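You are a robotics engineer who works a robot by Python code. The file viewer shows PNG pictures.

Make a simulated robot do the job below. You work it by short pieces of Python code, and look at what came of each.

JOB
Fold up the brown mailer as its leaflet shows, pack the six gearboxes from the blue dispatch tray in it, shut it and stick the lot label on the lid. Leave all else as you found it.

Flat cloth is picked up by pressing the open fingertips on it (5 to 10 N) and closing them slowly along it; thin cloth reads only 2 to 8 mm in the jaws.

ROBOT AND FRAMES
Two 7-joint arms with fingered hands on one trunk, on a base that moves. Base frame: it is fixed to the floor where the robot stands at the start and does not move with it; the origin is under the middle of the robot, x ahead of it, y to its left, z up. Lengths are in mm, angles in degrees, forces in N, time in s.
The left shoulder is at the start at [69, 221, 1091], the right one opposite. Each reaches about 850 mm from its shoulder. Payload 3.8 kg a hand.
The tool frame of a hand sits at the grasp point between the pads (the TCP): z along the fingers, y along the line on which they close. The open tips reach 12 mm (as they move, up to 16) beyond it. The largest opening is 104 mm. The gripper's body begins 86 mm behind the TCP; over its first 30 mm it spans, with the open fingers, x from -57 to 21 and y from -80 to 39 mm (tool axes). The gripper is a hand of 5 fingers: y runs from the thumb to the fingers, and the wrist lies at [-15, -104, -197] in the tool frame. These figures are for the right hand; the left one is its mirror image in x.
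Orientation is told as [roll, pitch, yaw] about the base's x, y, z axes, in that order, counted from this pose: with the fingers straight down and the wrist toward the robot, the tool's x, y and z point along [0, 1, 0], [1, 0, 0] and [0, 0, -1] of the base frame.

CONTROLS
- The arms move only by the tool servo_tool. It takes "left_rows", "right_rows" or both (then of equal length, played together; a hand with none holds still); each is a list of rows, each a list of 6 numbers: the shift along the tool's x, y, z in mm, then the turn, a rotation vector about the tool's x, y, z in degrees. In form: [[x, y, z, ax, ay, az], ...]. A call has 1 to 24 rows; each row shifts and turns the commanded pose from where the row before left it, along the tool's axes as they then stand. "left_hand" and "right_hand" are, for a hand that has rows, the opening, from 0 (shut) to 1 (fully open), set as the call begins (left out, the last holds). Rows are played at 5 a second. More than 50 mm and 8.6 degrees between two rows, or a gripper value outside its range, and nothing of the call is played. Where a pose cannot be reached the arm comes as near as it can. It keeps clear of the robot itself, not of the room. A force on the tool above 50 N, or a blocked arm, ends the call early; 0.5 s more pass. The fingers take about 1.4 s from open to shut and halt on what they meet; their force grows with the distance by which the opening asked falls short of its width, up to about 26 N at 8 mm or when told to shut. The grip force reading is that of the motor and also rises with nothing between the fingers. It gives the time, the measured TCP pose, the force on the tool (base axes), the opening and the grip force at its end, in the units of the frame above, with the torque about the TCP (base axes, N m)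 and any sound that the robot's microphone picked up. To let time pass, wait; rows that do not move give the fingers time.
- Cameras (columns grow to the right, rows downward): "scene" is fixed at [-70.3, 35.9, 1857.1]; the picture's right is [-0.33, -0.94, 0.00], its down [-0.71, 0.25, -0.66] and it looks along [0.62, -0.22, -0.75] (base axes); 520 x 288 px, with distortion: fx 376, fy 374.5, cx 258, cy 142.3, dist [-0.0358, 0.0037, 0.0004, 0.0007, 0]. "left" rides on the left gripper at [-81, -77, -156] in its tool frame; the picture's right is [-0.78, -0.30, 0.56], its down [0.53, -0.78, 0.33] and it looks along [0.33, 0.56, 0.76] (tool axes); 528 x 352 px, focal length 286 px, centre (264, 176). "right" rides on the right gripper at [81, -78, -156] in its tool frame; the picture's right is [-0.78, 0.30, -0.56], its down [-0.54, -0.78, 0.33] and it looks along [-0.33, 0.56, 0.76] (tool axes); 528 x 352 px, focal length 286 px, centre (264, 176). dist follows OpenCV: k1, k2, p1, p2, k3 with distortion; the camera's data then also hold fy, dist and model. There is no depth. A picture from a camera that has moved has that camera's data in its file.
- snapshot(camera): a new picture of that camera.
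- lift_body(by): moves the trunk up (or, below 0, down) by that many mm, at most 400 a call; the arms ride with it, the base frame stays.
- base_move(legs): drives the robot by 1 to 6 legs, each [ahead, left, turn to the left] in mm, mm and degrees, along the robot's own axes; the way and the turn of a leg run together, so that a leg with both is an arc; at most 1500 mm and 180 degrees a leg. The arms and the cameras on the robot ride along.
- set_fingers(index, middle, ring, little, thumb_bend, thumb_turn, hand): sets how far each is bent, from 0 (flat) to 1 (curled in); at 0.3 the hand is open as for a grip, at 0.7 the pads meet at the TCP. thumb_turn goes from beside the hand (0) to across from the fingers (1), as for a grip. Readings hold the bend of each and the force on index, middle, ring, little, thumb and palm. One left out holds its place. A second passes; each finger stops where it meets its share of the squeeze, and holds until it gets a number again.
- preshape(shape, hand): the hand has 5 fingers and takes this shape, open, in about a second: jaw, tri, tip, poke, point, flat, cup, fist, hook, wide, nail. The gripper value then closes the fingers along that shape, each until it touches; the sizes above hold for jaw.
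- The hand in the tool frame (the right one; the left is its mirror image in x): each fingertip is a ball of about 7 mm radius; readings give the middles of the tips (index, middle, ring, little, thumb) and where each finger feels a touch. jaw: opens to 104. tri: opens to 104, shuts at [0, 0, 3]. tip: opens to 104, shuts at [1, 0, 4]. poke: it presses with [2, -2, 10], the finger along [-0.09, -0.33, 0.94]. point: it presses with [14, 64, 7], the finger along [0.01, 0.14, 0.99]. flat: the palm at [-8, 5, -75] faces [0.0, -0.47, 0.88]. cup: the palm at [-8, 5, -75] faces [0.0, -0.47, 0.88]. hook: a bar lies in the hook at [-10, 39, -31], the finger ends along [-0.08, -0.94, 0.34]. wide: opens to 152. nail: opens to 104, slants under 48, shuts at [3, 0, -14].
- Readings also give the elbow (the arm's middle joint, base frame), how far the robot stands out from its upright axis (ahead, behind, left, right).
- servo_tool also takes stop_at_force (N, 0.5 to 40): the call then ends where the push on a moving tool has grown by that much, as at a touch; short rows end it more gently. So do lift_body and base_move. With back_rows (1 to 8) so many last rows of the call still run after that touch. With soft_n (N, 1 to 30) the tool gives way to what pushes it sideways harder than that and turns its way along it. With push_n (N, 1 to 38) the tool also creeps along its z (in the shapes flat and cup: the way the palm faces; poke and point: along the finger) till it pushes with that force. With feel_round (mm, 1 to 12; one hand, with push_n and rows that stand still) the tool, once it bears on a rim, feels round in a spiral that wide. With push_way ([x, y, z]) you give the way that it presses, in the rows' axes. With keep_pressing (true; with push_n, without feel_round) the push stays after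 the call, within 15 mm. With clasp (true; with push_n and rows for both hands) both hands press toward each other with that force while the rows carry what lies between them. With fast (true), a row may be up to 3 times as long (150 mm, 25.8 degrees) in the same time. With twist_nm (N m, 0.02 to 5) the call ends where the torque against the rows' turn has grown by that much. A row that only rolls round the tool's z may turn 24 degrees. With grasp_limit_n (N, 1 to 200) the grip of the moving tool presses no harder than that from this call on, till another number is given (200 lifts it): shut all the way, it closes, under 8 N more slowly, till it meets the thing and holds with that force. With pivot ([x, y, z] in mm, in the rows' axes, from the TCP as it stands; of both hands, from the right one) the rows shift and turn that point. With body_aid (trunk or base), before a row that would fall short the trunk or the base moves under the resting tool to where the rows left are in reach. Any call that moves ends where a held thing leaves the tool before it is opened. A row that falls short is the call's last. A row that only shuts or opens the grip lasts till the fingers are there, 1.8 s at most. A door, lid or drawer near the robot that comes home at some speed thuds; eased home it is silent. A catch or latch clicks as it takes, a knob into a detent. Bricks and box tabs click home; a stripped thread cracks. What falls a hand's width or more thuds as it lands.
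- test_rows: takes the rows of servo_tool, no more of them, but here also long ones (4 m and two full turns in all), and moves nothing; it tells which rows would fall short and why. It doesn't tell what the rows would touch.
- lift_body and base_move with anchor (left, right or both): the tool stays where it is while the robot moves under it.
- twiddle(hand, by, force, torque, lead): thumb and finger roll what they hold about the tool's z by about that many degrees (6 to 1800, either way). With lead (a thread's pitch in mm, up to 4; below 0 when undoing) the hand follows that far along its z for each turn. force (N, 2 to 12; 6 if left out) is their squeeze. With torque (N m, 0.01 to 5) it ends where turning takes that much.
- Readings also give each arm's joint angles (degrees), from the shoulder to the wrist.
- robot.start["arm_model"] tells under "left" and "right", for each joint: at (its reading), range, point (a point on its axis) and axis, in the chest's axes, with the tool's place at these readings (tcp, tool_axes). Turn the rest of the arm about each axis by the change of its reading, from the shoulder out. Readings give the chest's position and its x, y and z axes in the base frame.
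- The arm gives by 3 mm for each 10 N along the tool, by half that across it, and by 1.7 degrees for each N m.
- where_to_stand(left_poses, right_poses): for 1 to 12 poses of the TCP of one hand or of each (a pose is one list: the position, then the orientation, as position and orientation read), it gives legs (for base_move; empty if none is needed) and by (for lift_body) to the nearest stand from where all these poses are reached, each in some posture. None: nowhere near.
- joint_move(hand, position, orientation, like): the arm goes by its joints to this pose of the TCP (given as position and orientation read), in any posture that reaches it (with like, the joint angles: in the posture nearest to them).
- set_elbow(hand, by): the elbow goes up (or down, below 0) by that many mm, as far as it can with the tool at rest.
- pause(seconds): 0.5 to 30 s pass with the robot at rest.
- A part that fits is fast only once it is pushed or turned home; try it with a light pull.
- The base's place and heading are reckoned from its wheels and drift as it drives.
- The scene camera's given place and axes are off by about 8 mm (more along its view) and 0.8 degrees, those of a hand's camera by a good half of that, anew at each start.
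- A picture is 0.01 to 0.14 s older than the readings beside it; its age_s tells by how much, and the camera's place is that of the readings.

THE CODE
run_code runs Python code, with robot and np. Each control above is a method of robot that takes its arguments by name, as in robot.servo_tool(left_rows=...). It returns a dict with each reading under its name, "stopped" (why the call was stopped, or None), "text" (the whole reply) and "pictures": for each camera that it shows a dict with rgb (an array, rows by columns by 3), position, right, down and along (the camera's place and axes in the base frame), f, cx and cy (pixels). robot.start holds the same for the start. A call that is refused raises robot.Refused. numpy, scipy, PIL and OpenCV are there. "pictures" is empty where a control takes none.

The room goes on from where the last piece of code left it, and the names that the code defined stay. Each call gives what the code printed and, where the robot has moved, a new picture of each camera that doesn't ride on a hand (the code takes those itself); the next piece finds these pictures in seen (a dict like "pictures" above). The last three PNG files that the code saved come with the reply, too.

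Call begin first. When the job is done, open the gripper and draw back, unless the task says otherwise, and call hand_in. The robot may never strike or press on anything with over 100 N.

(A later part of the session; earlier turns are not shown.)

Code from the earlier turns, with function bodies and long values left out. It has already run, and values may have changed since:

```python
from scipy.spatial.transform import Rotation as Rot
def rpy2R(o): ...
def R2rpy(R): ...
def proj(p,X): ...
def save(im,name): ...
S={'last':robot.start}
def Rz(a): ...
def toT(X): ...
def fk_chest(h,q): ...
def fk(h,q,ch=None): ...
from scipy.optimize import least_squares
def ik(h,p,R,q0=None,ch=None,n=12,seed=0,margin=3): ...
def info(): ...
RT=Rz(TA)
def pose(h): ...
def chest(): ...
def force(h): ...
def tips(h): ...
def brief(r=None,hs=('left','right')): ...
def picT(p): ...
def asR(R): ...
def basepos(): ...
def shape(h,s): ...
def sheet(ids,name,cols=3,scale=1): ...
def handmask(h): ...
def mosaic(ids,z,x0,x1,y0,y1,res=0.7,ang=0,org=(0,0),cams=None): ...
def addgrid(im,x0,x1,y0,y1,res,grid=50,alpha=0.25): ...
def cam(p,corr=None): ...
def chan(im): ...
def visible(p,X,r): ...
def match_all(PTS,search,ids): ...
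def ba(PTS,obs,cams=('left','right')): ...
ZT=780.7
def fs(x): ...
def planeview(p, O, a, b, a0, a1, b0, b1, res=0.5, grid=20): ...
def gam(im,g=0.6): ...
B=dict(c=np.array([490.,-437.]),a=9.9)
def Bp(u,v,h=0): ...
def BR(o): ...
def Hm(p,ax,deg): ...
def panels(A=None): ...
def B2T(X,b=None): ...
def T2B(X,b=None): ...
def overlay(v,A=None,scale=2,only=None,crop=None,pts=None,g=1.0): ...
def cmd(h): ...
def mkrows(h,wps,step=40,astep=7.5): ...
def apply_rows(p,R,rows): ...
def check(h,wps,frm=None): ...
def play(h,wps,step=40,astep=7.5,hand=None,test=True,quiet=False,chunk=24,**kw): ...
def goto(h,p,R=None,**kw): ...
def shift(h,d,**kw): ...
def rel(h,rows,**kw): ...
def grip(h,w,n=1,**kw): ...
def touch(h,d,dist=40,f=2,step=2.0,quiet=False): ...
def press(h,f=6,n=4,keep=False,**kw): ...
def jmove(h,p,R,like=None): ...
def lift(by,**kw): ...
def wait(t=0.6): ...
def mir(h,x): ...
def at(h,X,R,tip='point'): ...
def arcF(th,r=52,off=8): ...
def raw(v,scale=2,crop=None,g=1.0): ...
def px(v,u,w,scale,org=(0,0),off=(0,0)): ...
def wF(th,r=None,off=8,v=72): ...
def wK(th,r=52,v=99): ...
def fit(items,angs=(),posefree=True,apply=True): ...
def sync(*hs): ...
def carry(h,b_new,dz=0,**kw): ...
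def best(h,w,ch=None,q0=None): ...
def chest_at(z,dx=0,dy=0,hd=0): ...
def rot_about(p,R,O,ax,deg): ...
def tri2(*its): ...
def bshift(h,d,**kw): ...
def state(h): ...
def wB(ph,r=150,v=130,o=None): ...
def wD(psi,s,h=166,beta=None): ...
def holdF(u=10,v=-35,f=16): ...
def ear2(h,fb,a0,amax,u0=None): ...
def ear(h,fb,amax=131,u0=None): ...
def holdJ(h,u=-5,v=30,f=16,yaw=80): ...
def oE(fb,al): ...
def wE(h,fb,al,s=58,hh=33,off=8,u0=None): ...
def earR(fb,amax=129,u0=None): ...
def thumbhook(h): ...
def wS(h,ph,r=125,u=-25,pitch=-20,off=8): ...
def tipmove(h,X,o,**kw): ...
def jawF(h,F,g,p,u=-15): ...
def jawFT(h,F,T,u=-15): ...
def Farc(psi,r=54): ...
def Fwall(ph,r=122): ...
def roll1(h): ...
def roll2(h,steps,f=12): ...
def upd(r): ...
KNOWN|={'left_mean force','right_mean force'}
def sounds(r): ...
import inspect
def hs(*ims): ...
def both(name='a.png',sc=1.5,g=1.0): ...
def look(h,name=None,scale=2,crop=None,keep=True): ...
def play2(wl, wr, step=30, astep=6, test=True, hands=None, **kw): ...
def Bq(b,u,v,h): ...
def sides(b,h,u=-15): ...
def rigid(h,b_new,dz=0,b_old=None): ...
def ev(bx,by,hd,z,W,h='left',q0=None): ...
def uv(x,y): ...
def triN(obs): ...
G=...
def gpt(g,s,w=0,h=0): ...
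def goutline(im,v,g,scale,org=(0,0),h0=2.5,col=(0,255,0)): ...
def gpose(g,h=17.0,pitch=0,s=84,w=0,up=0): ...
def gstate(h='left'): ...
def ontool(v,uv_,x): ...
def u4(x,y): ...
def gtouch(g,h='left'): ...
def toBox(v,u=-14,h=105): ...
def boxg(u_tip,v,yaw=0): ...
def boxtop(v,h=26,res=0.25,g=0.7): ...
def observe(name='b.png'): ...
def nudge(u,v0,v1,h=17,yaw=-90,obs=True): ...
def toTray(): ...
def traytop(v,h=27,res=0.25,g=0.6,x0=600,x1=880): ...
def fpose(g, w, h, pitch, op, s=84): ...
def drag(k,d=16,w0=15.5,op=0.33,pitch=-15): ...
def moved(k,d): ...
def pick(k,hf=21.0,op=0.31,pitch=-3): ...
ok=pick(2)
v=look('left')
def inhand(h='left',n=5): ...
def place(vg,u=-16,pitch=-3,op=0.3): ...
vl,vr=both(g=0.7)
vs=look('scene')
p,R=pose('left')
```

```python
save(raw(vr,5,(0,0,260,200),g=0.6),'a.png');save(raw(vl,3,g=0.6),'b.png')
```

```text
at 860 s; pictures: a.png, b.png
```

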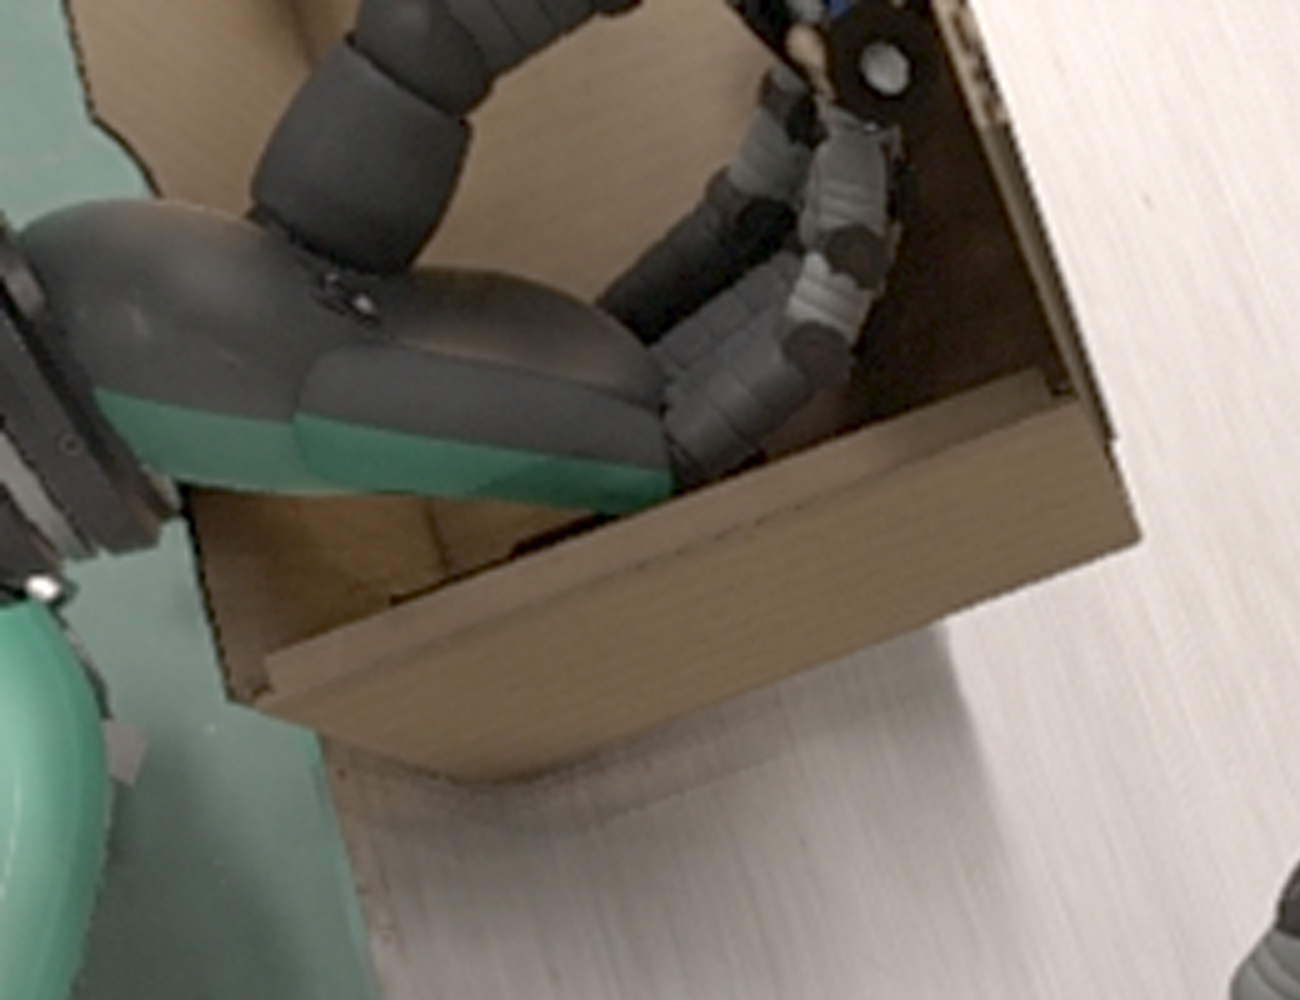

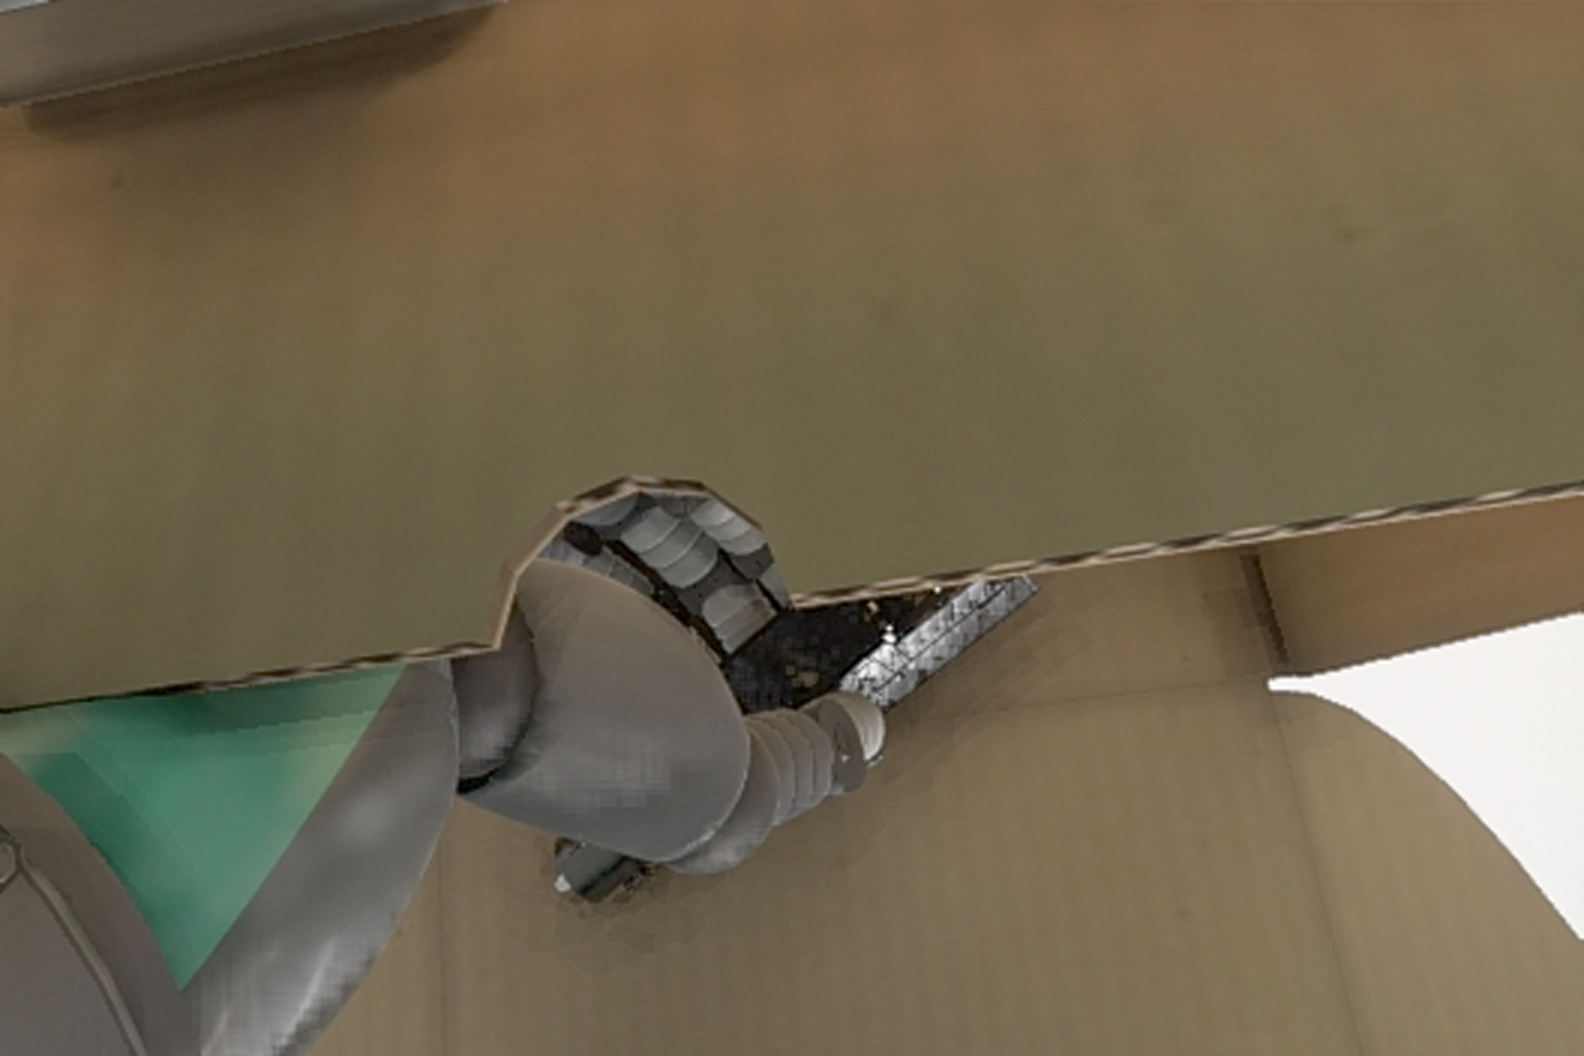

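```python
KNOWN=set(KNOWN)|{'stops so far'} if not isinstance(KNOWN,dict) else KNOWN
its=[(px(vr,487,785,5),(-78,-115.8,0)),(px(vr,1140,538,5),(78,-115.8,0)),(px(vr,252,706,5),(-78,-115.8,66)),(px(vr,1078,397,5),(78,-115.8,66)),(px(vr,265,657,5),(-74,-108.5,66.5)),(px(vr,1040,368,5),(74,-108.5,66.5)),(px(vr,97,120,5),(-77.5,10,65.3)),
 (px(vl,495,648,3),(-78,-10,65.3)),(px(vl,790,605,3),(-78,10,65.3)),(px(vl,1275,678,3),(74,109,66))]
def f6(x):
    R=Rot.from_rotvec(x[3:],degrees=True).as_matrix()
    return np.concatenate([(proj(cam(v),x[:3]+R@np.array(q,float))[0]-uv_)*(0.4 if v is vl else 1) for (v,uv_),q in its])
s=least_squares(f6,np.r_[450,-436,ZT+40,0,-30,0.],loss='soft_l1');print(s.x.round(1),s.fun.round(1))
R6=Rot.from_rotvec(s.x[3:],degrees=True).as_matrix();P6=s.x[:3]
for n,q in (('FR',(-77,-115,0)),('FL',(-77,115,0)),('BR',(77,-115,0)),('BL',(77,115,0)),('FRtop',(-77,-115,66)),('FLtop',(-77,115,66)),('lid top',(84,0,274))):print(n,(P6+R6@np.array(q,float)-[0,0,ZT]).round(1))
print(Rot.from_matrix(R6).as_euler('ZYX',degrees=True))
p,R=pose('left');loc=lambda X:(R6.T@(X-P6)).round(0)
print('tcp',loc(p),'cam',loc(cam(vl)['position']),'wrist',loc(p+R@np.array([15,-104,-197])),'gb tip',loc(p+R@np.array([84,-15,10])),'gb rear',loc(p+R@np.array([-48,10,10])),'knuckle',loc(p+R@np.array([15,45,-70])))
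```

```text
[ 452.1 -435.   828.6    0.1  -40.4   -0.4] [ 0.4 -0.6  0.   0.2  0.5 -0.6 -1.4  0.2 -0.2  0.2 -0.7  0.2  3.2 -1.5  0.1 -0.1 -4.   0.7  2.2 -1.1]
FR [ 392.8 -549.5   -2.5]
FL [ 394.1 -319.5   -1.4]
BR [ 510.1 -550.6   97.3]
BL [ 511.4 -320.6   98.3]
FRtop [ 350.  -549.5   47.8]
FLtop [ 351.3 -319.5   48.8]
lid top [ 338.5 -435.6  311.1]
[ -0.5 -40.4   0.3]
tcp [44. -2. 55.] cam [-139.   19.   77.] wrist [-155.  -77.  125.] gb tip [ 79. -68.  98.] gb rear [38. 42. 32.] knuckle [ -0. -56.   7.]
at 860 s; pictures: none, as the robot has not moved
```

```python
sync('left');p0,R0=cmd('left');O=np.array([393.5,-435,ZT]);ax=Rz(-0.4)@np.array([0,1.,0])
def pv(deg):
    Q=Rot.from_rotvec(ax*deg,degrees=True).as_matrix();return (O+Q@(p0-O),Q@R0)
W=[pv(d) for d in (5,10,15,20,25,30,35,39)]
print(check('left',W));q=S['last']['left_joint angles']
for w in W:
    b=best('left',w,q0=q);print((w[0]-[0,0,ZT]).round(0),b);q=b[1] if b else q
```

```text
(True, 'every row is in reach\nleft fingertips at the last pose, as now bent (base frame): [[670.0, -95.0, 819.0], [682.0, -104.0, 828.0], [692.0, -117.0, 834.0], [696.0, -134.0, 836.0], [658.0, -96.0, 851.0]]')
[ 460. -437.  113.] (15, [16, 4, -69, 87, -88, -100, -59])
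[ 469. -438.  107.] (17, [15, 4, -67, 89, -84, -98, -61])
[ 478. -438.  100.] (18, [15, 4, -65, 91, -80, -97, -64])
[ 487. -438.   92.] (20, [14, 4, -63, 92, -76, -95, -66])
[ 494. -438.   83.] (21, [14, 3, -61, 93, -72, -94, -69])
[ 501. -438.   74.] (22, [13, 3, -59, 94, -68, -93, -72])
[ 507. -438.   65.] (23, [13, 2, -57, 95, -63, -92, -75])
[ 511. -438.   56.] (23, [13, 1, -55, 96, -60, -92, -77])
at 860 s; pictures: scene
```

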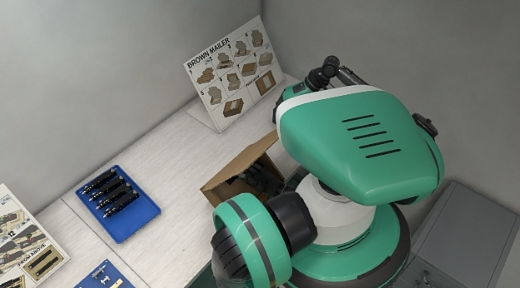

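```python
W=[(pv(d)[0]+[0,0,min(1.5,d/4)],pv(d)[1]) for d in range(2,19,2)]
r=play('left',W,quiet=True,stop_at_force=8);gstate()
vl,vr=both(g=0.7)
```

```text
F [ 0.1 -1.6  1.8] w 16.4 ff [7.2, 3.7, 1.4, 0.1, 12.3, 3.3] p [ 483.8 -436.8   97. ]
views 200 201
at 863 s; pictures: scene, a.png
```

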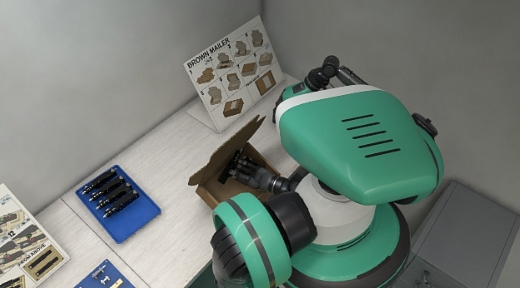

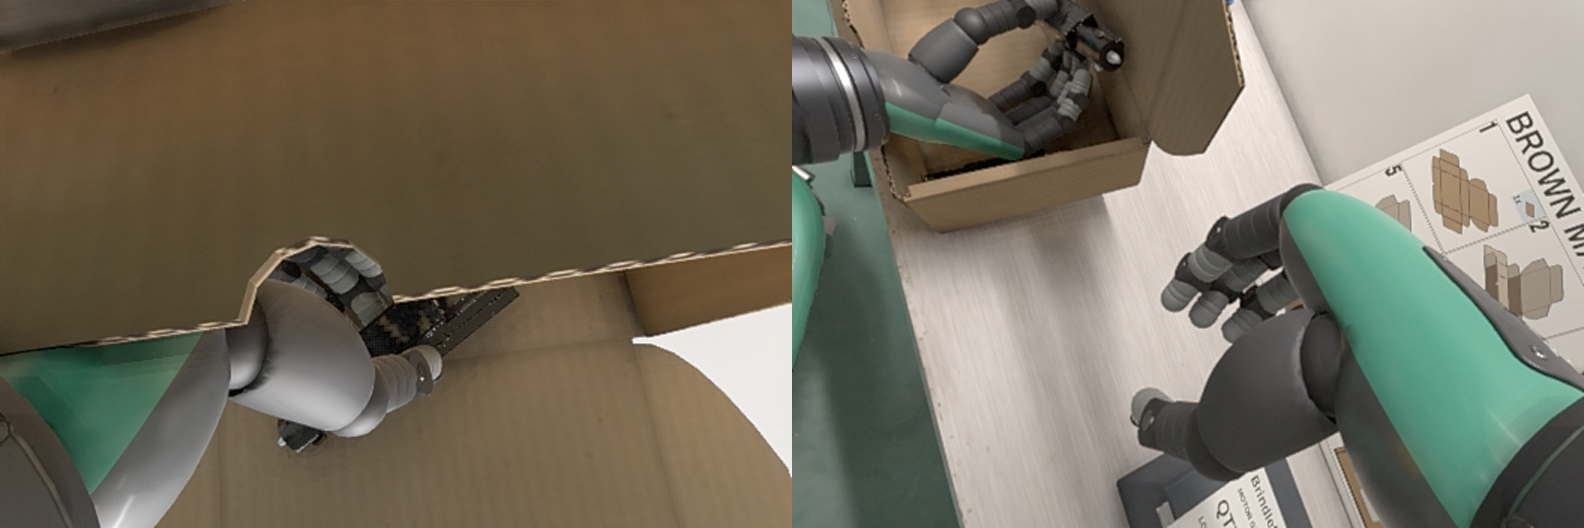

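```python
W=[(pv(d)[0]+[0,0,1.5+max(0,d-30)*0.15],pv(d)[1]) for d in list(range(20,39,2))+[39.5]]
r=play('left',W,quiet=True,stop_at_force=7);gstate()
if not r['stopped']:
    p,R=cmd('left');r=play('left',[(p+[-2,0,8],R),(p+[-14,0,30],R)],step=3,quiet=True,stop_at_force=5);gstate()
vl,vr=both(g=0.7)
```

```text
F [-0.9  0.5 -0.4] w 16.4 ff [7.2, 4.0, 1.5, 0.0, 12.3, 0.0] p [ 513.6 -434.7   58.3]
  F [ 0.1 -0.3 -0.6] w 16.4 ff [7.2, 3.8, 1.7, 0.0, 12.3, 0.0] p [ 499.1 -436.3   88.3]
views 202 203
at 869 s; pictures: scene, a.png
```

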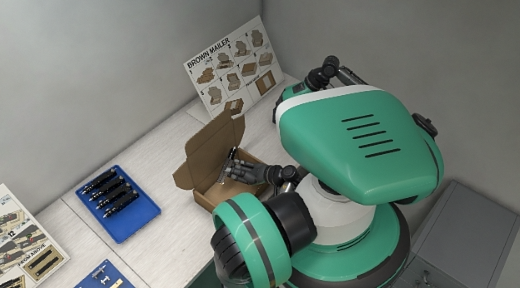

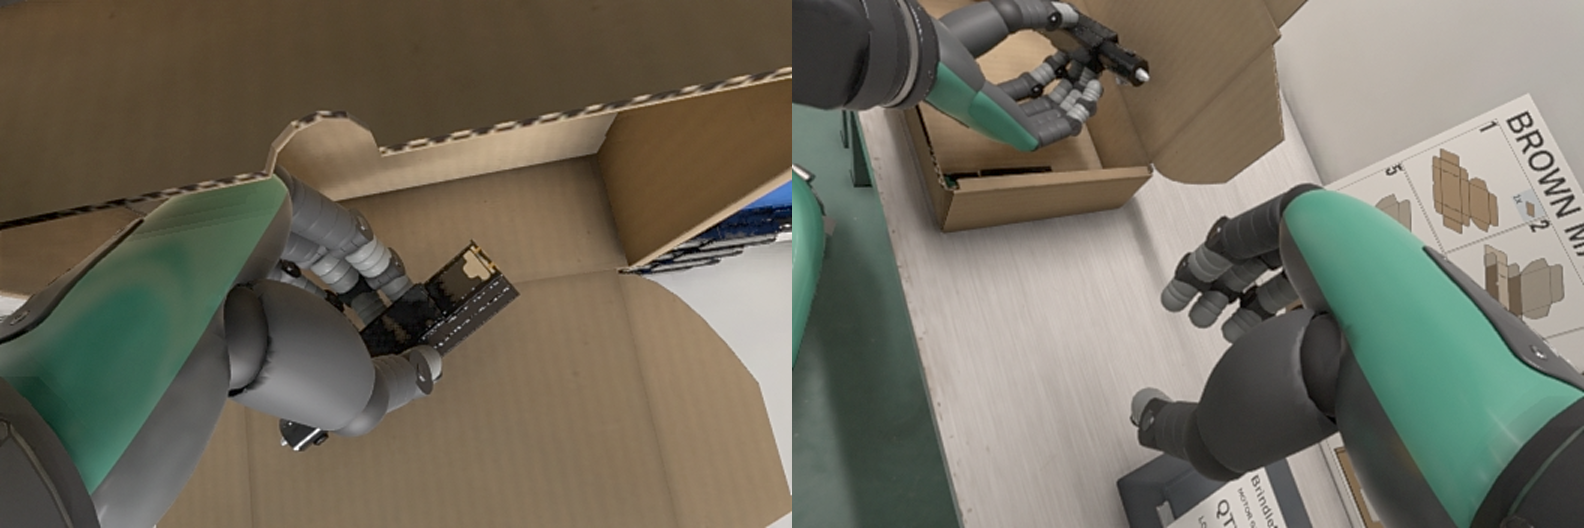

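```python
_mkrows0=mkrows
GUARD=[65]
def rotd(Ra,Rb):return np.degrees(np.linalg.norm(Rot.from_matrix(asR(Ra).T@asR(Rb)).as_rotvec()))
def mkrows(h,wps,step=40,astep=7.5):
    Ra=cmd(h)[1]
    for p,R in wps:
        if rotd(Ra,R)>GUARD[0]:raise RuntimeError('turn of %d deg between waypoints'%rotd(Ra,R))
        Ra=asR(R)
    return _mkrows0(h,wps,step,astep)
from scipy.spatial.transform import Slerp
HP=np.array([[0,0,12],[-20,50,-40],[58,50,-40],[-20,50,-80],[58,50,-80],[0,-50,-45],[-24,-80,-110],[58,-80,-110],[-24,39,-110],[58,39,-110],[-81,-77,-156],[-100,-90,-160],[15,-104,-197],[85,-20,12],[-50,12,25]],float)
def slerp(Ra,Rb,t):return Slerp([0,1],Rot.from_matrix([asR(Ra),asR(Rb)]))(t).as_matrix()
sync('left');p,R=cmd('left');Rn=BR([0,0,-90]);print(rotd(R,Rn))
W=[(p+[-30,10,45],R)]+[(Bp(-15,20+50*t,135),slerp(R,Rn,t)) for t in (0.2,0.4,0.6,0.8,1)]
q=S['last']['left_joint angles']
for w in W:
    X=T2B(w[0]+HP@w[1].T);b=best('left',w,q0=q);q=b[1] if b else q
    print('min h',X[:,2].min().round(0),'max u',X[:,0].max().round(0),b)
print(check('left',W))
```

```text
107.93147232877524
min h 92.0 max u 75.0 None
min h 77.0 max u 78.0 None
min h 66.0 max u 93.0 (15, [26, 80, -53, 129, -64, 23, -79])
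min h 57.0 max u 89.0 (21, [-5, 72, -28, 123, -31, 27, -107])
min h 34.0 max u 65.0 (26, [-17, 59, -20, 118, -19, 36, -113])
min h 23.0 max u 37.0 (29, [-23, 47, -18, 115, -10, 43, -114])
(False, "left hand would fall short: row 3, 4, 5, 6 (row 3: the arm would meet the robot's body; short by 7.0 mm and 15.0 degrees; no clear posture reaches the last pose from here; it does with the base 0.0 mm ahead and -300.0 to the left; with body_aid the robot looks for a place from which the rows are in reach)\nleft fingertips at the last pose, as now bent (base frame): [[644.0, -173.0, 913.0], [642.0, -178.0, 929.0], [644.0, -184.0, 945.0], [654.0, -192.0, 958.0], [628.0, -202.0, 910.0]]")
at 869 s; pictures: scene
```

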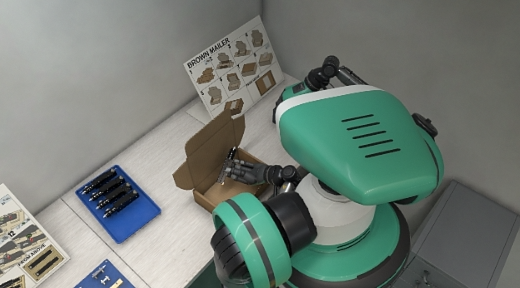

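```python
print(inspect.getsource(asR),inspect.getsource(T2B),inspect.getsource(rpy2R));print(B,Rn.round(2),W[-1][0],W[-1][1].round(2),R.round(2))
print(T2B(W[-1][0]+HP@W[-1][1].T).round(0))
```

```text
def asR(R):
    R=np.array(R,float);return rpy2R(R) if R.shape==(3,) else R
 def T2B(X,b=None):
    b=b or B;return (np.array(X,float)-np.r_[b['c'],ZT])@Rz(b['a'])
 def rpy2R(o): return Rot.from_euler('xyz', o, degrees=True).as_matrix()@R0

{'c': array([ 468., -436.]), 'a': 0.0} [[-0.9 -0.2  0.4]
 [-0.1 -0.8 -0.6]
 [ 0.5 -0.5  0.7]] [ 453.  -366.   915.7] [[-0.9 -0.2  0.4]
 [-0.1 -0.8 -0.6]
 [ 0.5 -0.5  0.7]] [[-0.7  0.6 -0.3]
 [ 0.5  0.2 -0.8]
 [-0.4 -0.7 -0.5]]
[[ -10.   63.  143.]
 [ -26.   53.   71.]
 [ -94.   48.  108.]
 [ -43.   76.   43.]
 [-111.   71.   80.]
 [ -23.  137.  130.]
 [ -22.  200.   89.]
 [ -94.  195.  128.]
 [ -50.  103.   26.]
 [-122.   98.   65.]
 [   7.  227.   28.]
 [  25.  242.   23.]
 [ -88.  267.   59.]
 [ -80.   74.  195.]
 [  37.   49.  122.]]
at 869 s; pictures: none, as the robot has not moved
```

```python
import types,builtins,dis
R0=np.array([[0,1,0],[1,0,0],[0,0,-1.]])
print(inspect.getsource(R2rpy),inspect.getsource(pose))
def _mk():
    K=np.array([[0,1,0],[1,0,0],[0,0,-1.]])
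    return (lambda o: Rot.from_euler('xyz', o, degrees=True).as_matrix()@K)
rpy2R=_mk()
use={}
def names(co):
    out={i.argval for i in dis.get_instructions(co) if i.opname=='LOAD_GLOBAL'}
    for c in co.co_consts:
        if isinstance(c,types.CodeType):out|=names(c)
    return out
for n_,f_ in list(globals().items()):
    if isinstance(f_,types.FunctionType) and f_.__globals__ is globals():
        for k_ in names(f_.__code__):
            if k_ in globals() and not callable(globals()[k_]) and not isinstance(globals()[k_],types.ModuleType):use.setdefault(k_,[]).append(n_)
for k_,v_ in use.items():print(k_,v_[:6])
sync();brief();print(cmd('left')[1].round(2))
```

```text
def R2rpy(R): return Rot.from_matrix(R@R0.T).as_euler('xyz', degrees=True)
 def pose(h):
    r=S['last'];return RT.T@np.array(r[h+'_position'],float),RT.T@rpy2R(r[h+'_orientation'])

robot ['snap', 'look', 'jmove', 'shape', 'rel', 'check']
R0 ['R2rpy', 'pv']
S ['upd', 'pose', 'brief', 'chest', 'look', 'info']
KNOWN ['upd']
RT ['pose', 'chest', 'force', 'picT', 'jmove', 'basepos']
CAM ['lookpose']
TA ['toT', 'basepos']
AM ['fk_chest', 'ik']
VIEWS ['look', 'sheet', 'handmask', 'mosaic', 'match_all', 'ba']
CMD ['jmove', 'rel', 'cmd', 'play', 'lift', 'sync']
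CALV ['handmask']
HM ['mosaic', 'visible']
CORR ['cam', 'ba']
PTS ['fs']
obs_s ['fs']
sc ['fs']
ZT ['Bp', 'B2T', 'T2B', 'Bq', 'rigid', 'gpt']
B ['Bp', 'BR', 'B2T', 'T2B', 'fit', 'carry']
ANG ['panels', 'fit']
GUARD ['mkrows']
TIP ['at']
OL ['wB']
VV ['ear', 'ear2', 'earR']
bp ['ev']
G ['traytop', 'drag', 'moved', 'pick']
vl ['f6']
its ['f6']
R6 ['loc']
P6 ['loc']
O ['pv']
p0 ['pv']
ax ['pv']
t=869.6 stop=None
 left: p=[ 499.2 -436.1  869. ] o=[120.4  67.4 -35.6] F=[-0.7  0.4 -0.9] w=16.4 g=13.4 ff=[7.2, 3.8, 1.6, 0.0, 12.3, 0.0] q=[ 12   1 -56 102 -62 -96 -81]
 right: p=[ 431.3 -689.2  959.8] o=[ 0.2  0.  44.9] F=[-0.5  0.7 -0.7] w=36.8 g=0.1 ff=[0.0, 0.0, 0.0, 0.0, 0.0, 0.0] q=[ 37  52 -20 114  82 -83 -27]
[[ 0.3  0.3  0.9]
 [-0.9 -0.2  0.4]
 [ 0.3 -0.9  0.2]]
at 870 s; pictures: scene
```

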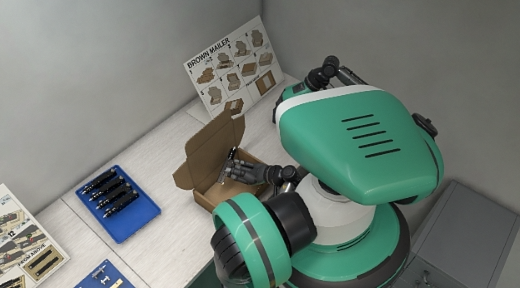

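```python
p,R=cmd('left');Rn=BR([0,0,-90]);print(rotd(R,Rn),Rn.round(2))
W=[(p+[-30,10,35],R)]+[(Bp(-15,20+50*t,125),slerp(R,Rn,t)) for t in (0.2,0.4,0.6,0.8,1)]
q=S['last']['left_joint angles']
for w in W:
    X=T2B(w[0]+HP@w[1].T);b=best('left',w,q0=q);q=b[1] if b else q
    print('min h',X[:,2].min().round(0),'max u',X[:,0].max().round(0),b)
print(check('left',W))
```

```text
107.99524452054958 [[ 1.  0.  0.]
 [ 0. -1.  0.]
 [ 0.  0. -1.]]
min h 55.0 max u 36.0 (14, [10, 2, -59, 110, -65, -101, -86])
min h 78.0 max u 38.0 (10, [5, -3, -52, 121, -55, -105, -85])
min h 81.0 max u 54.0 (7, [2, -11, -40, 128, -43, -108, -85])
min h 81.0 max u 66.0 (3, [2, -20, -26, 133, -29, -112, -86])
min h 87.0 max u 72.0 None
min h 100.0 max u 70.0 (3, [11, 7, -2, 132, 45, -112, -41])
(False, "left hand would fall short: row 4, 5, 6 (row 4: the arm would meet the robot's body; short by 3.0 mm and 7.0 degrees; another posture of the arm reaches the last pose; with body_aid the robot looks for a place from which the rows are in reach)\nleft fingertips at the last pose, as now bent (base frame): [[582.0, -91.0, 902.0], [595.0, -80.0, 902.0], [607.0, -70.0, 906.0], [619.0, -62.0, 918.0], [566.0, -62.0, 903.0]]")
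at 870 s; pictures: scene
```

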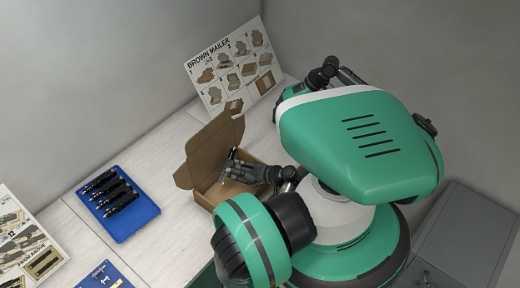

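```python
r=play('left',[(p+[-20,5,20],R)],step=6,quiet=True,stop_at_force=5);gstate()
lift(80)
r=upd(robot.set_elbow(hand='left',by=120));sync();brief(r,('left',));print(RT.T@np.array(r['left_elbow']))
p,R=cmd('left')
W=[(Bp(-5-10*t,10+50*t,170-40*t),slerp(R,Rn,t)) for t in (0.2,0.4,0.6,0.8,1)]
q=S['last']['left_joint angles']
for w in W:
    X=T2B(w[0]+HP@w[1].T);b=best('left',w,q0=q);q=b[1] if b else q
    print('min h',X[:,2].min().round(0),'max u',X[:,0].max().round(0),b)
print(check('left',W))
```

```text
F [ 0.5  0.4 -0.5] w 16.4 ff [7.1, 3.8, 1.6, 0.1, 12.3, 0.0] p [ 478.7 -430.3  108.3]
t=873.4 stop=None
 left: p=[ 479.1 -429.4  970.3] o=[120.3  67.4 -35.7] F=[ 0.2 -0.1 -0.1] w=16.4 g=13.6 ff=[7.2, 3.8, 1.5, 0.0, 12.3, 0.0] q=[  6  -1 -54 104 -65 -95 -85]
 right: p=[ 432.2 -689.  1039.8] o=[ 0.1 -0.1 44.9] F=[ 0.  -0.5 -0.7] w=36.8 g=0.0 ff=[0.0, 0.2, 0.0, 0.0, 0.1, 0.0] q=[ 37  50 -23 110  82 -83 -28]
EXTRA {'left hand out of reach, approached as far as the arm can': 'row 1'}
TXT left hand out of reach, approached as far as the arm can: row 1
t=874.7 stop=None
 left: p=[ 479.1 -429.7  970.3] o=[120.4  67.6 -35.6] F=[ 0.2 -0.7 -0.6] w=16.4 g=13.2 ff=[7.2, 3.8, 1.5, 0.0, 12.3, 0.0] q=[  31   11  -76  104  -38 -114  -69]
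[ 314.3 -180.8 1005.9]
min h 115.0 max u 46.0 (3, [22, 10, -64, 111, -29, -112, -62])
min h 110.0 max u 60.0 (6, [16, 9, -50, 119, -17, -109, -59])
min h 102.0 max u 70.0 (9, [9, 6, -33, 124, -2, -106, -58])
min h 100.0 max u 74.0 (10, [4, 1, -16, 125, 14, -105, -58])
min h 105.0 max u 70.0 (10, [1, -5, 1, 122, 31, -105, -59])
(True, 'every row is in reach\nleft fingertips at the last pose, as now bent (base frame): [[588.0, -101.0, 906.0], [600.0, -89.0, 905.0], [613.0, -79.0, 909.0], [625.0, -72.0, 921.0], [572.0, -72.0, 907.0]]')
at 875 s; pictures: scene
```

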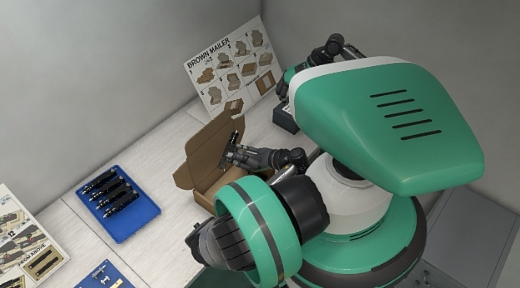

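```python
W=[(Bp(-12-10*t,10+50*t,170-40*t),slerp(R,Rn,t)) for t in (0.2,0.4,0.6,0.8,1)]
r=play('left',W,step=15,astep=4,quiet=True,stop_at_force=8);gstate()
if not r['stopped']:
    r=upd(robot.set_elbow(hand='left',by=130));sync();brief(r,('left',));print(RT.T@np.array(r['left_elbow']))
vl,vr=both(g=0.7);save(hs(overlay(vl,scale=1.5,g=0.7),overlay(vr,scale=1.5,g=0.7)),'b.png')
```

```text
F [ 0.2 -0.  -0.4] w 16.8 ff [6.4, 4.2, 1.5, 0.0, 12.0, 0.1] p [ 445.6 -375.1  128.3]
t=884.5 stop=None
 left: p=[ 446.  -375.7  910.6] o=[ -0.1   0.1 -89.9] F=[-0.4  0.3 -0.8] w=16.4 g=13.1 ff=[6.8, 3.3, 1.1, 0.1, 11.4, 0.1] q=[ 28  57 -47 123  69 -58 -21]
[ 337.7   34.3 1107.2]
views 204 205
at 885 s; pictures: scene, a.png, b.png
```

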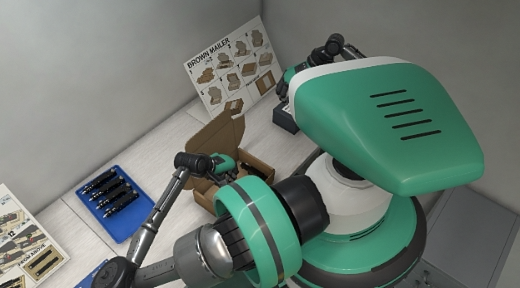

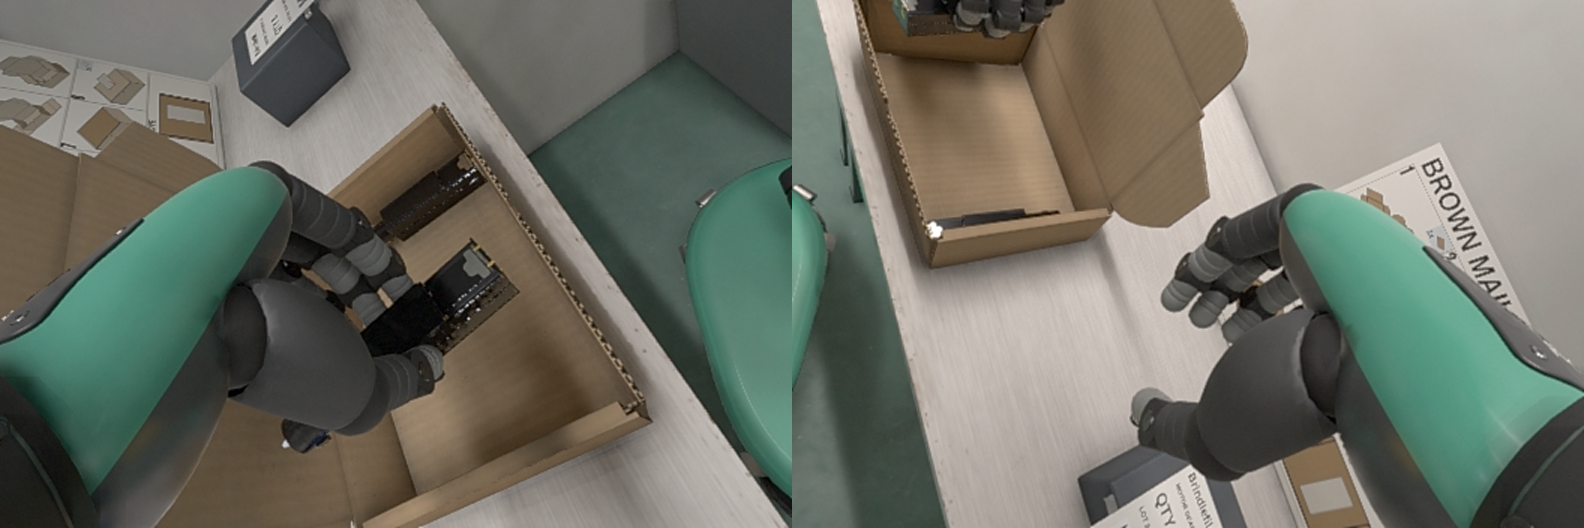

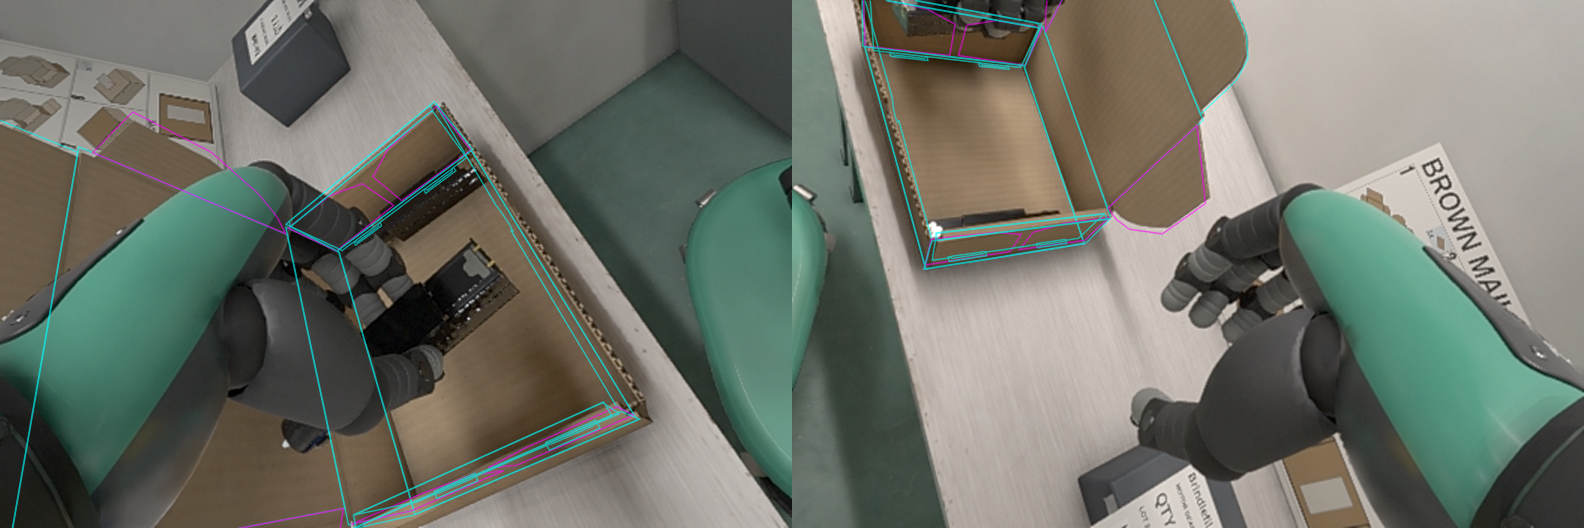

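```python
r=upd(robot.lift_body(by=-70,anchor='left'));print(r['stopped']);sync();brief()
play('left',[(Bp(-15,60,120),BR([0,0,-90]))],quiet=True);wait(0.8)
vl=look('left');vr=look('right');save(overlay(vl,scale=3,g=0.7),'a.png');save(overlay(vr,scale=4,g=0.7,crop=(0,0,350,230)),'b.png')
```

```text
None
t=887.3 stop=None
 left: p=[ 445.3 -375.7  909.2] o=[ -0.1   0.1 -89.9] F=[ 0.4 -0.   1. ] w=16.9 g=13.6 ff=[6.8, 3.9, 1.2, 0.0, 11.7, 0.1] q=[ 34  61 -40 132  74 -65 -14]
 right: p=[ 431.6 -689.9  970.2] o=[ 0.2 -0.1 44.9] F=[-0.1 -0.4 -0.2] w=36.8 g=0.1 ff=[0.1, 0.0, 0.0, 0.0, 0.0, 0.0] q=[ 37  52 -21 114  82 -83 -27]
at 889 s; pictures: scene, a.png, b.png
```

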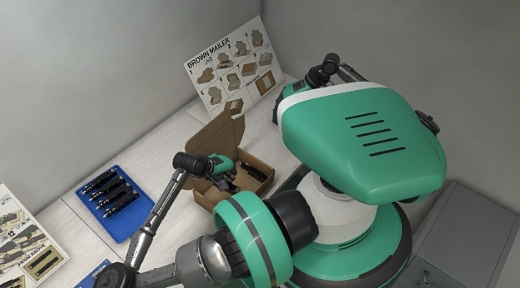

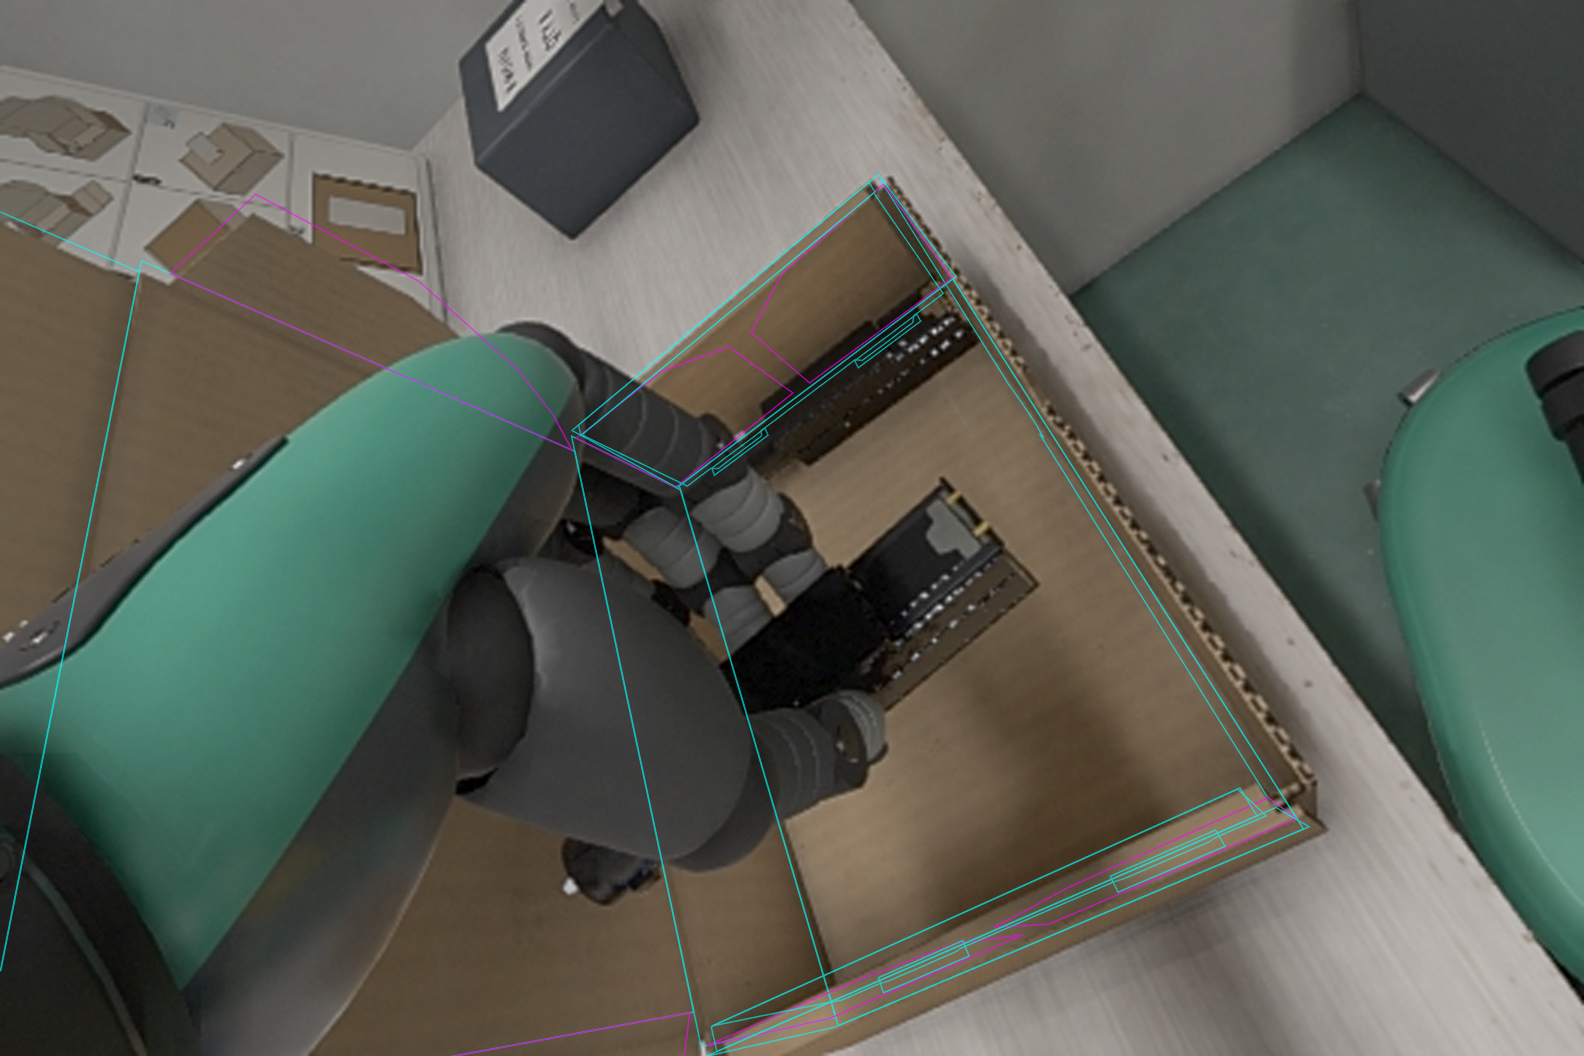

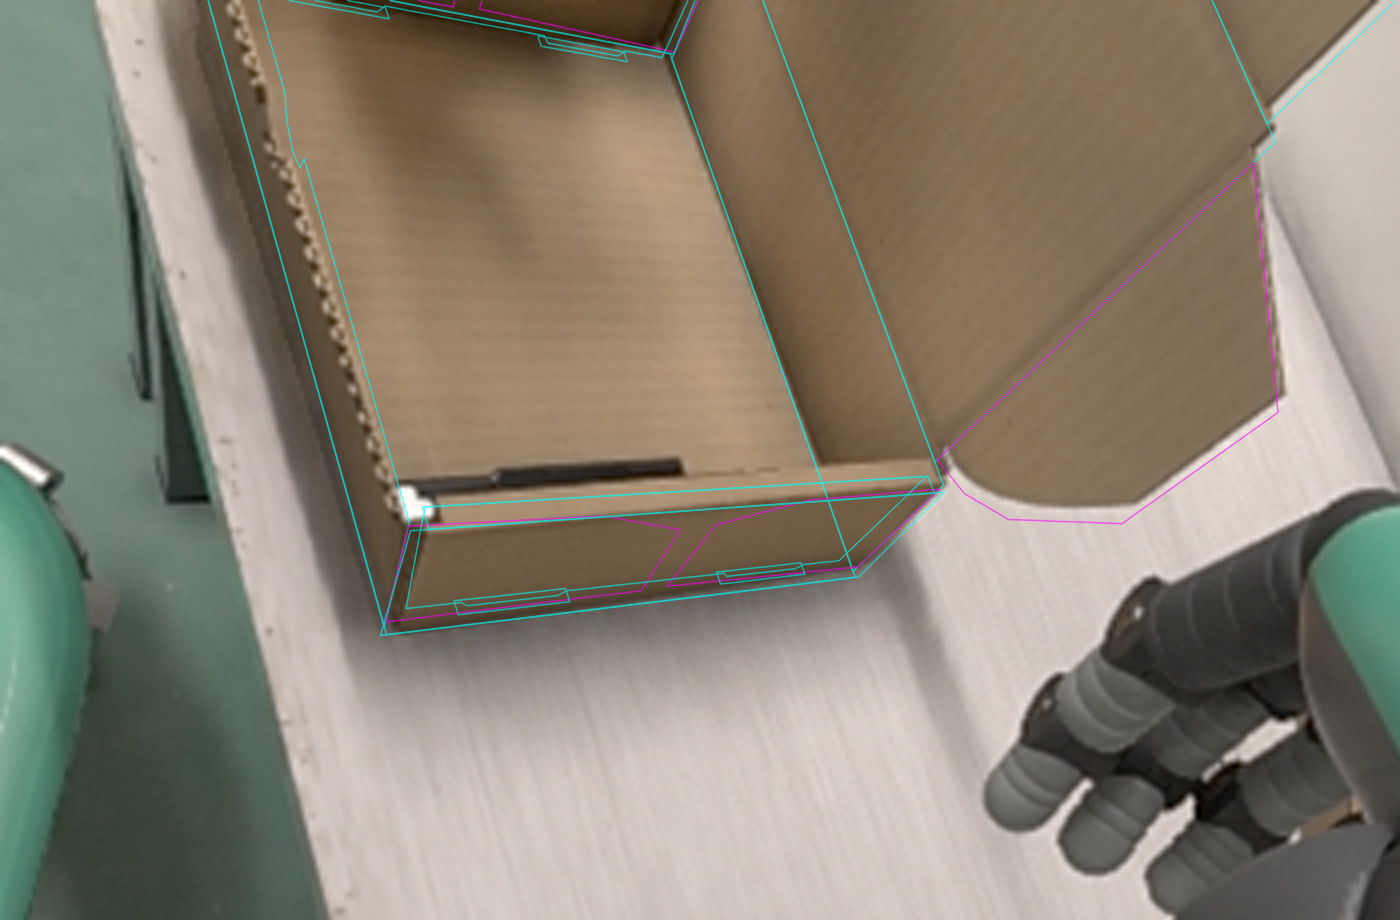

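```python
fit([(px(vl,890,179,3),'F',(-141,-112.5)),(px(vl,1314,781,3),'F',(-141,112.5)),(px(vl,1328,828,3),'sL',(-78,115)),(px(vl,1293,806,3),'sL',(-78,180)),(px(vl,135,274,3),'lid',(291,-104)),
     (px(vr,392,627,4),'sR',(-78,-115)),(px(vr,858,567,4),'sR',(78,-115)),(px(vr,945,476,4),'sR',(78,-180)),(px(vr,1276,129,4),'lid',(291,-104)),(px(vr,393,508,4),'F',(-141,-112.5)),(px(vr,1285,393,4),'dR',(265,-160))],('F','lid','dR'))
save(overlay(vl,scale=3,g=0.7),'a.png');save(overlay(vr,scale=4,g=0.7,crop=(0,0,350,230)),'b.png')
a_,yc_=inhand()
```

```text
fit {'c': array([ 467.7, -432.8]), 'a': 1.4006919494154022} {'F': 83.7, 'lid': -1.9, 'dR': -1.0} res [1.1 0.6 1.6 0.3 0.9 0.7 1.  0.3 1.5 2.8 0.1]
  in hand: slope deg -12.0 centre y 0.8 width 23.7
at 891 s; pictures: scene, a.png, b.png
```

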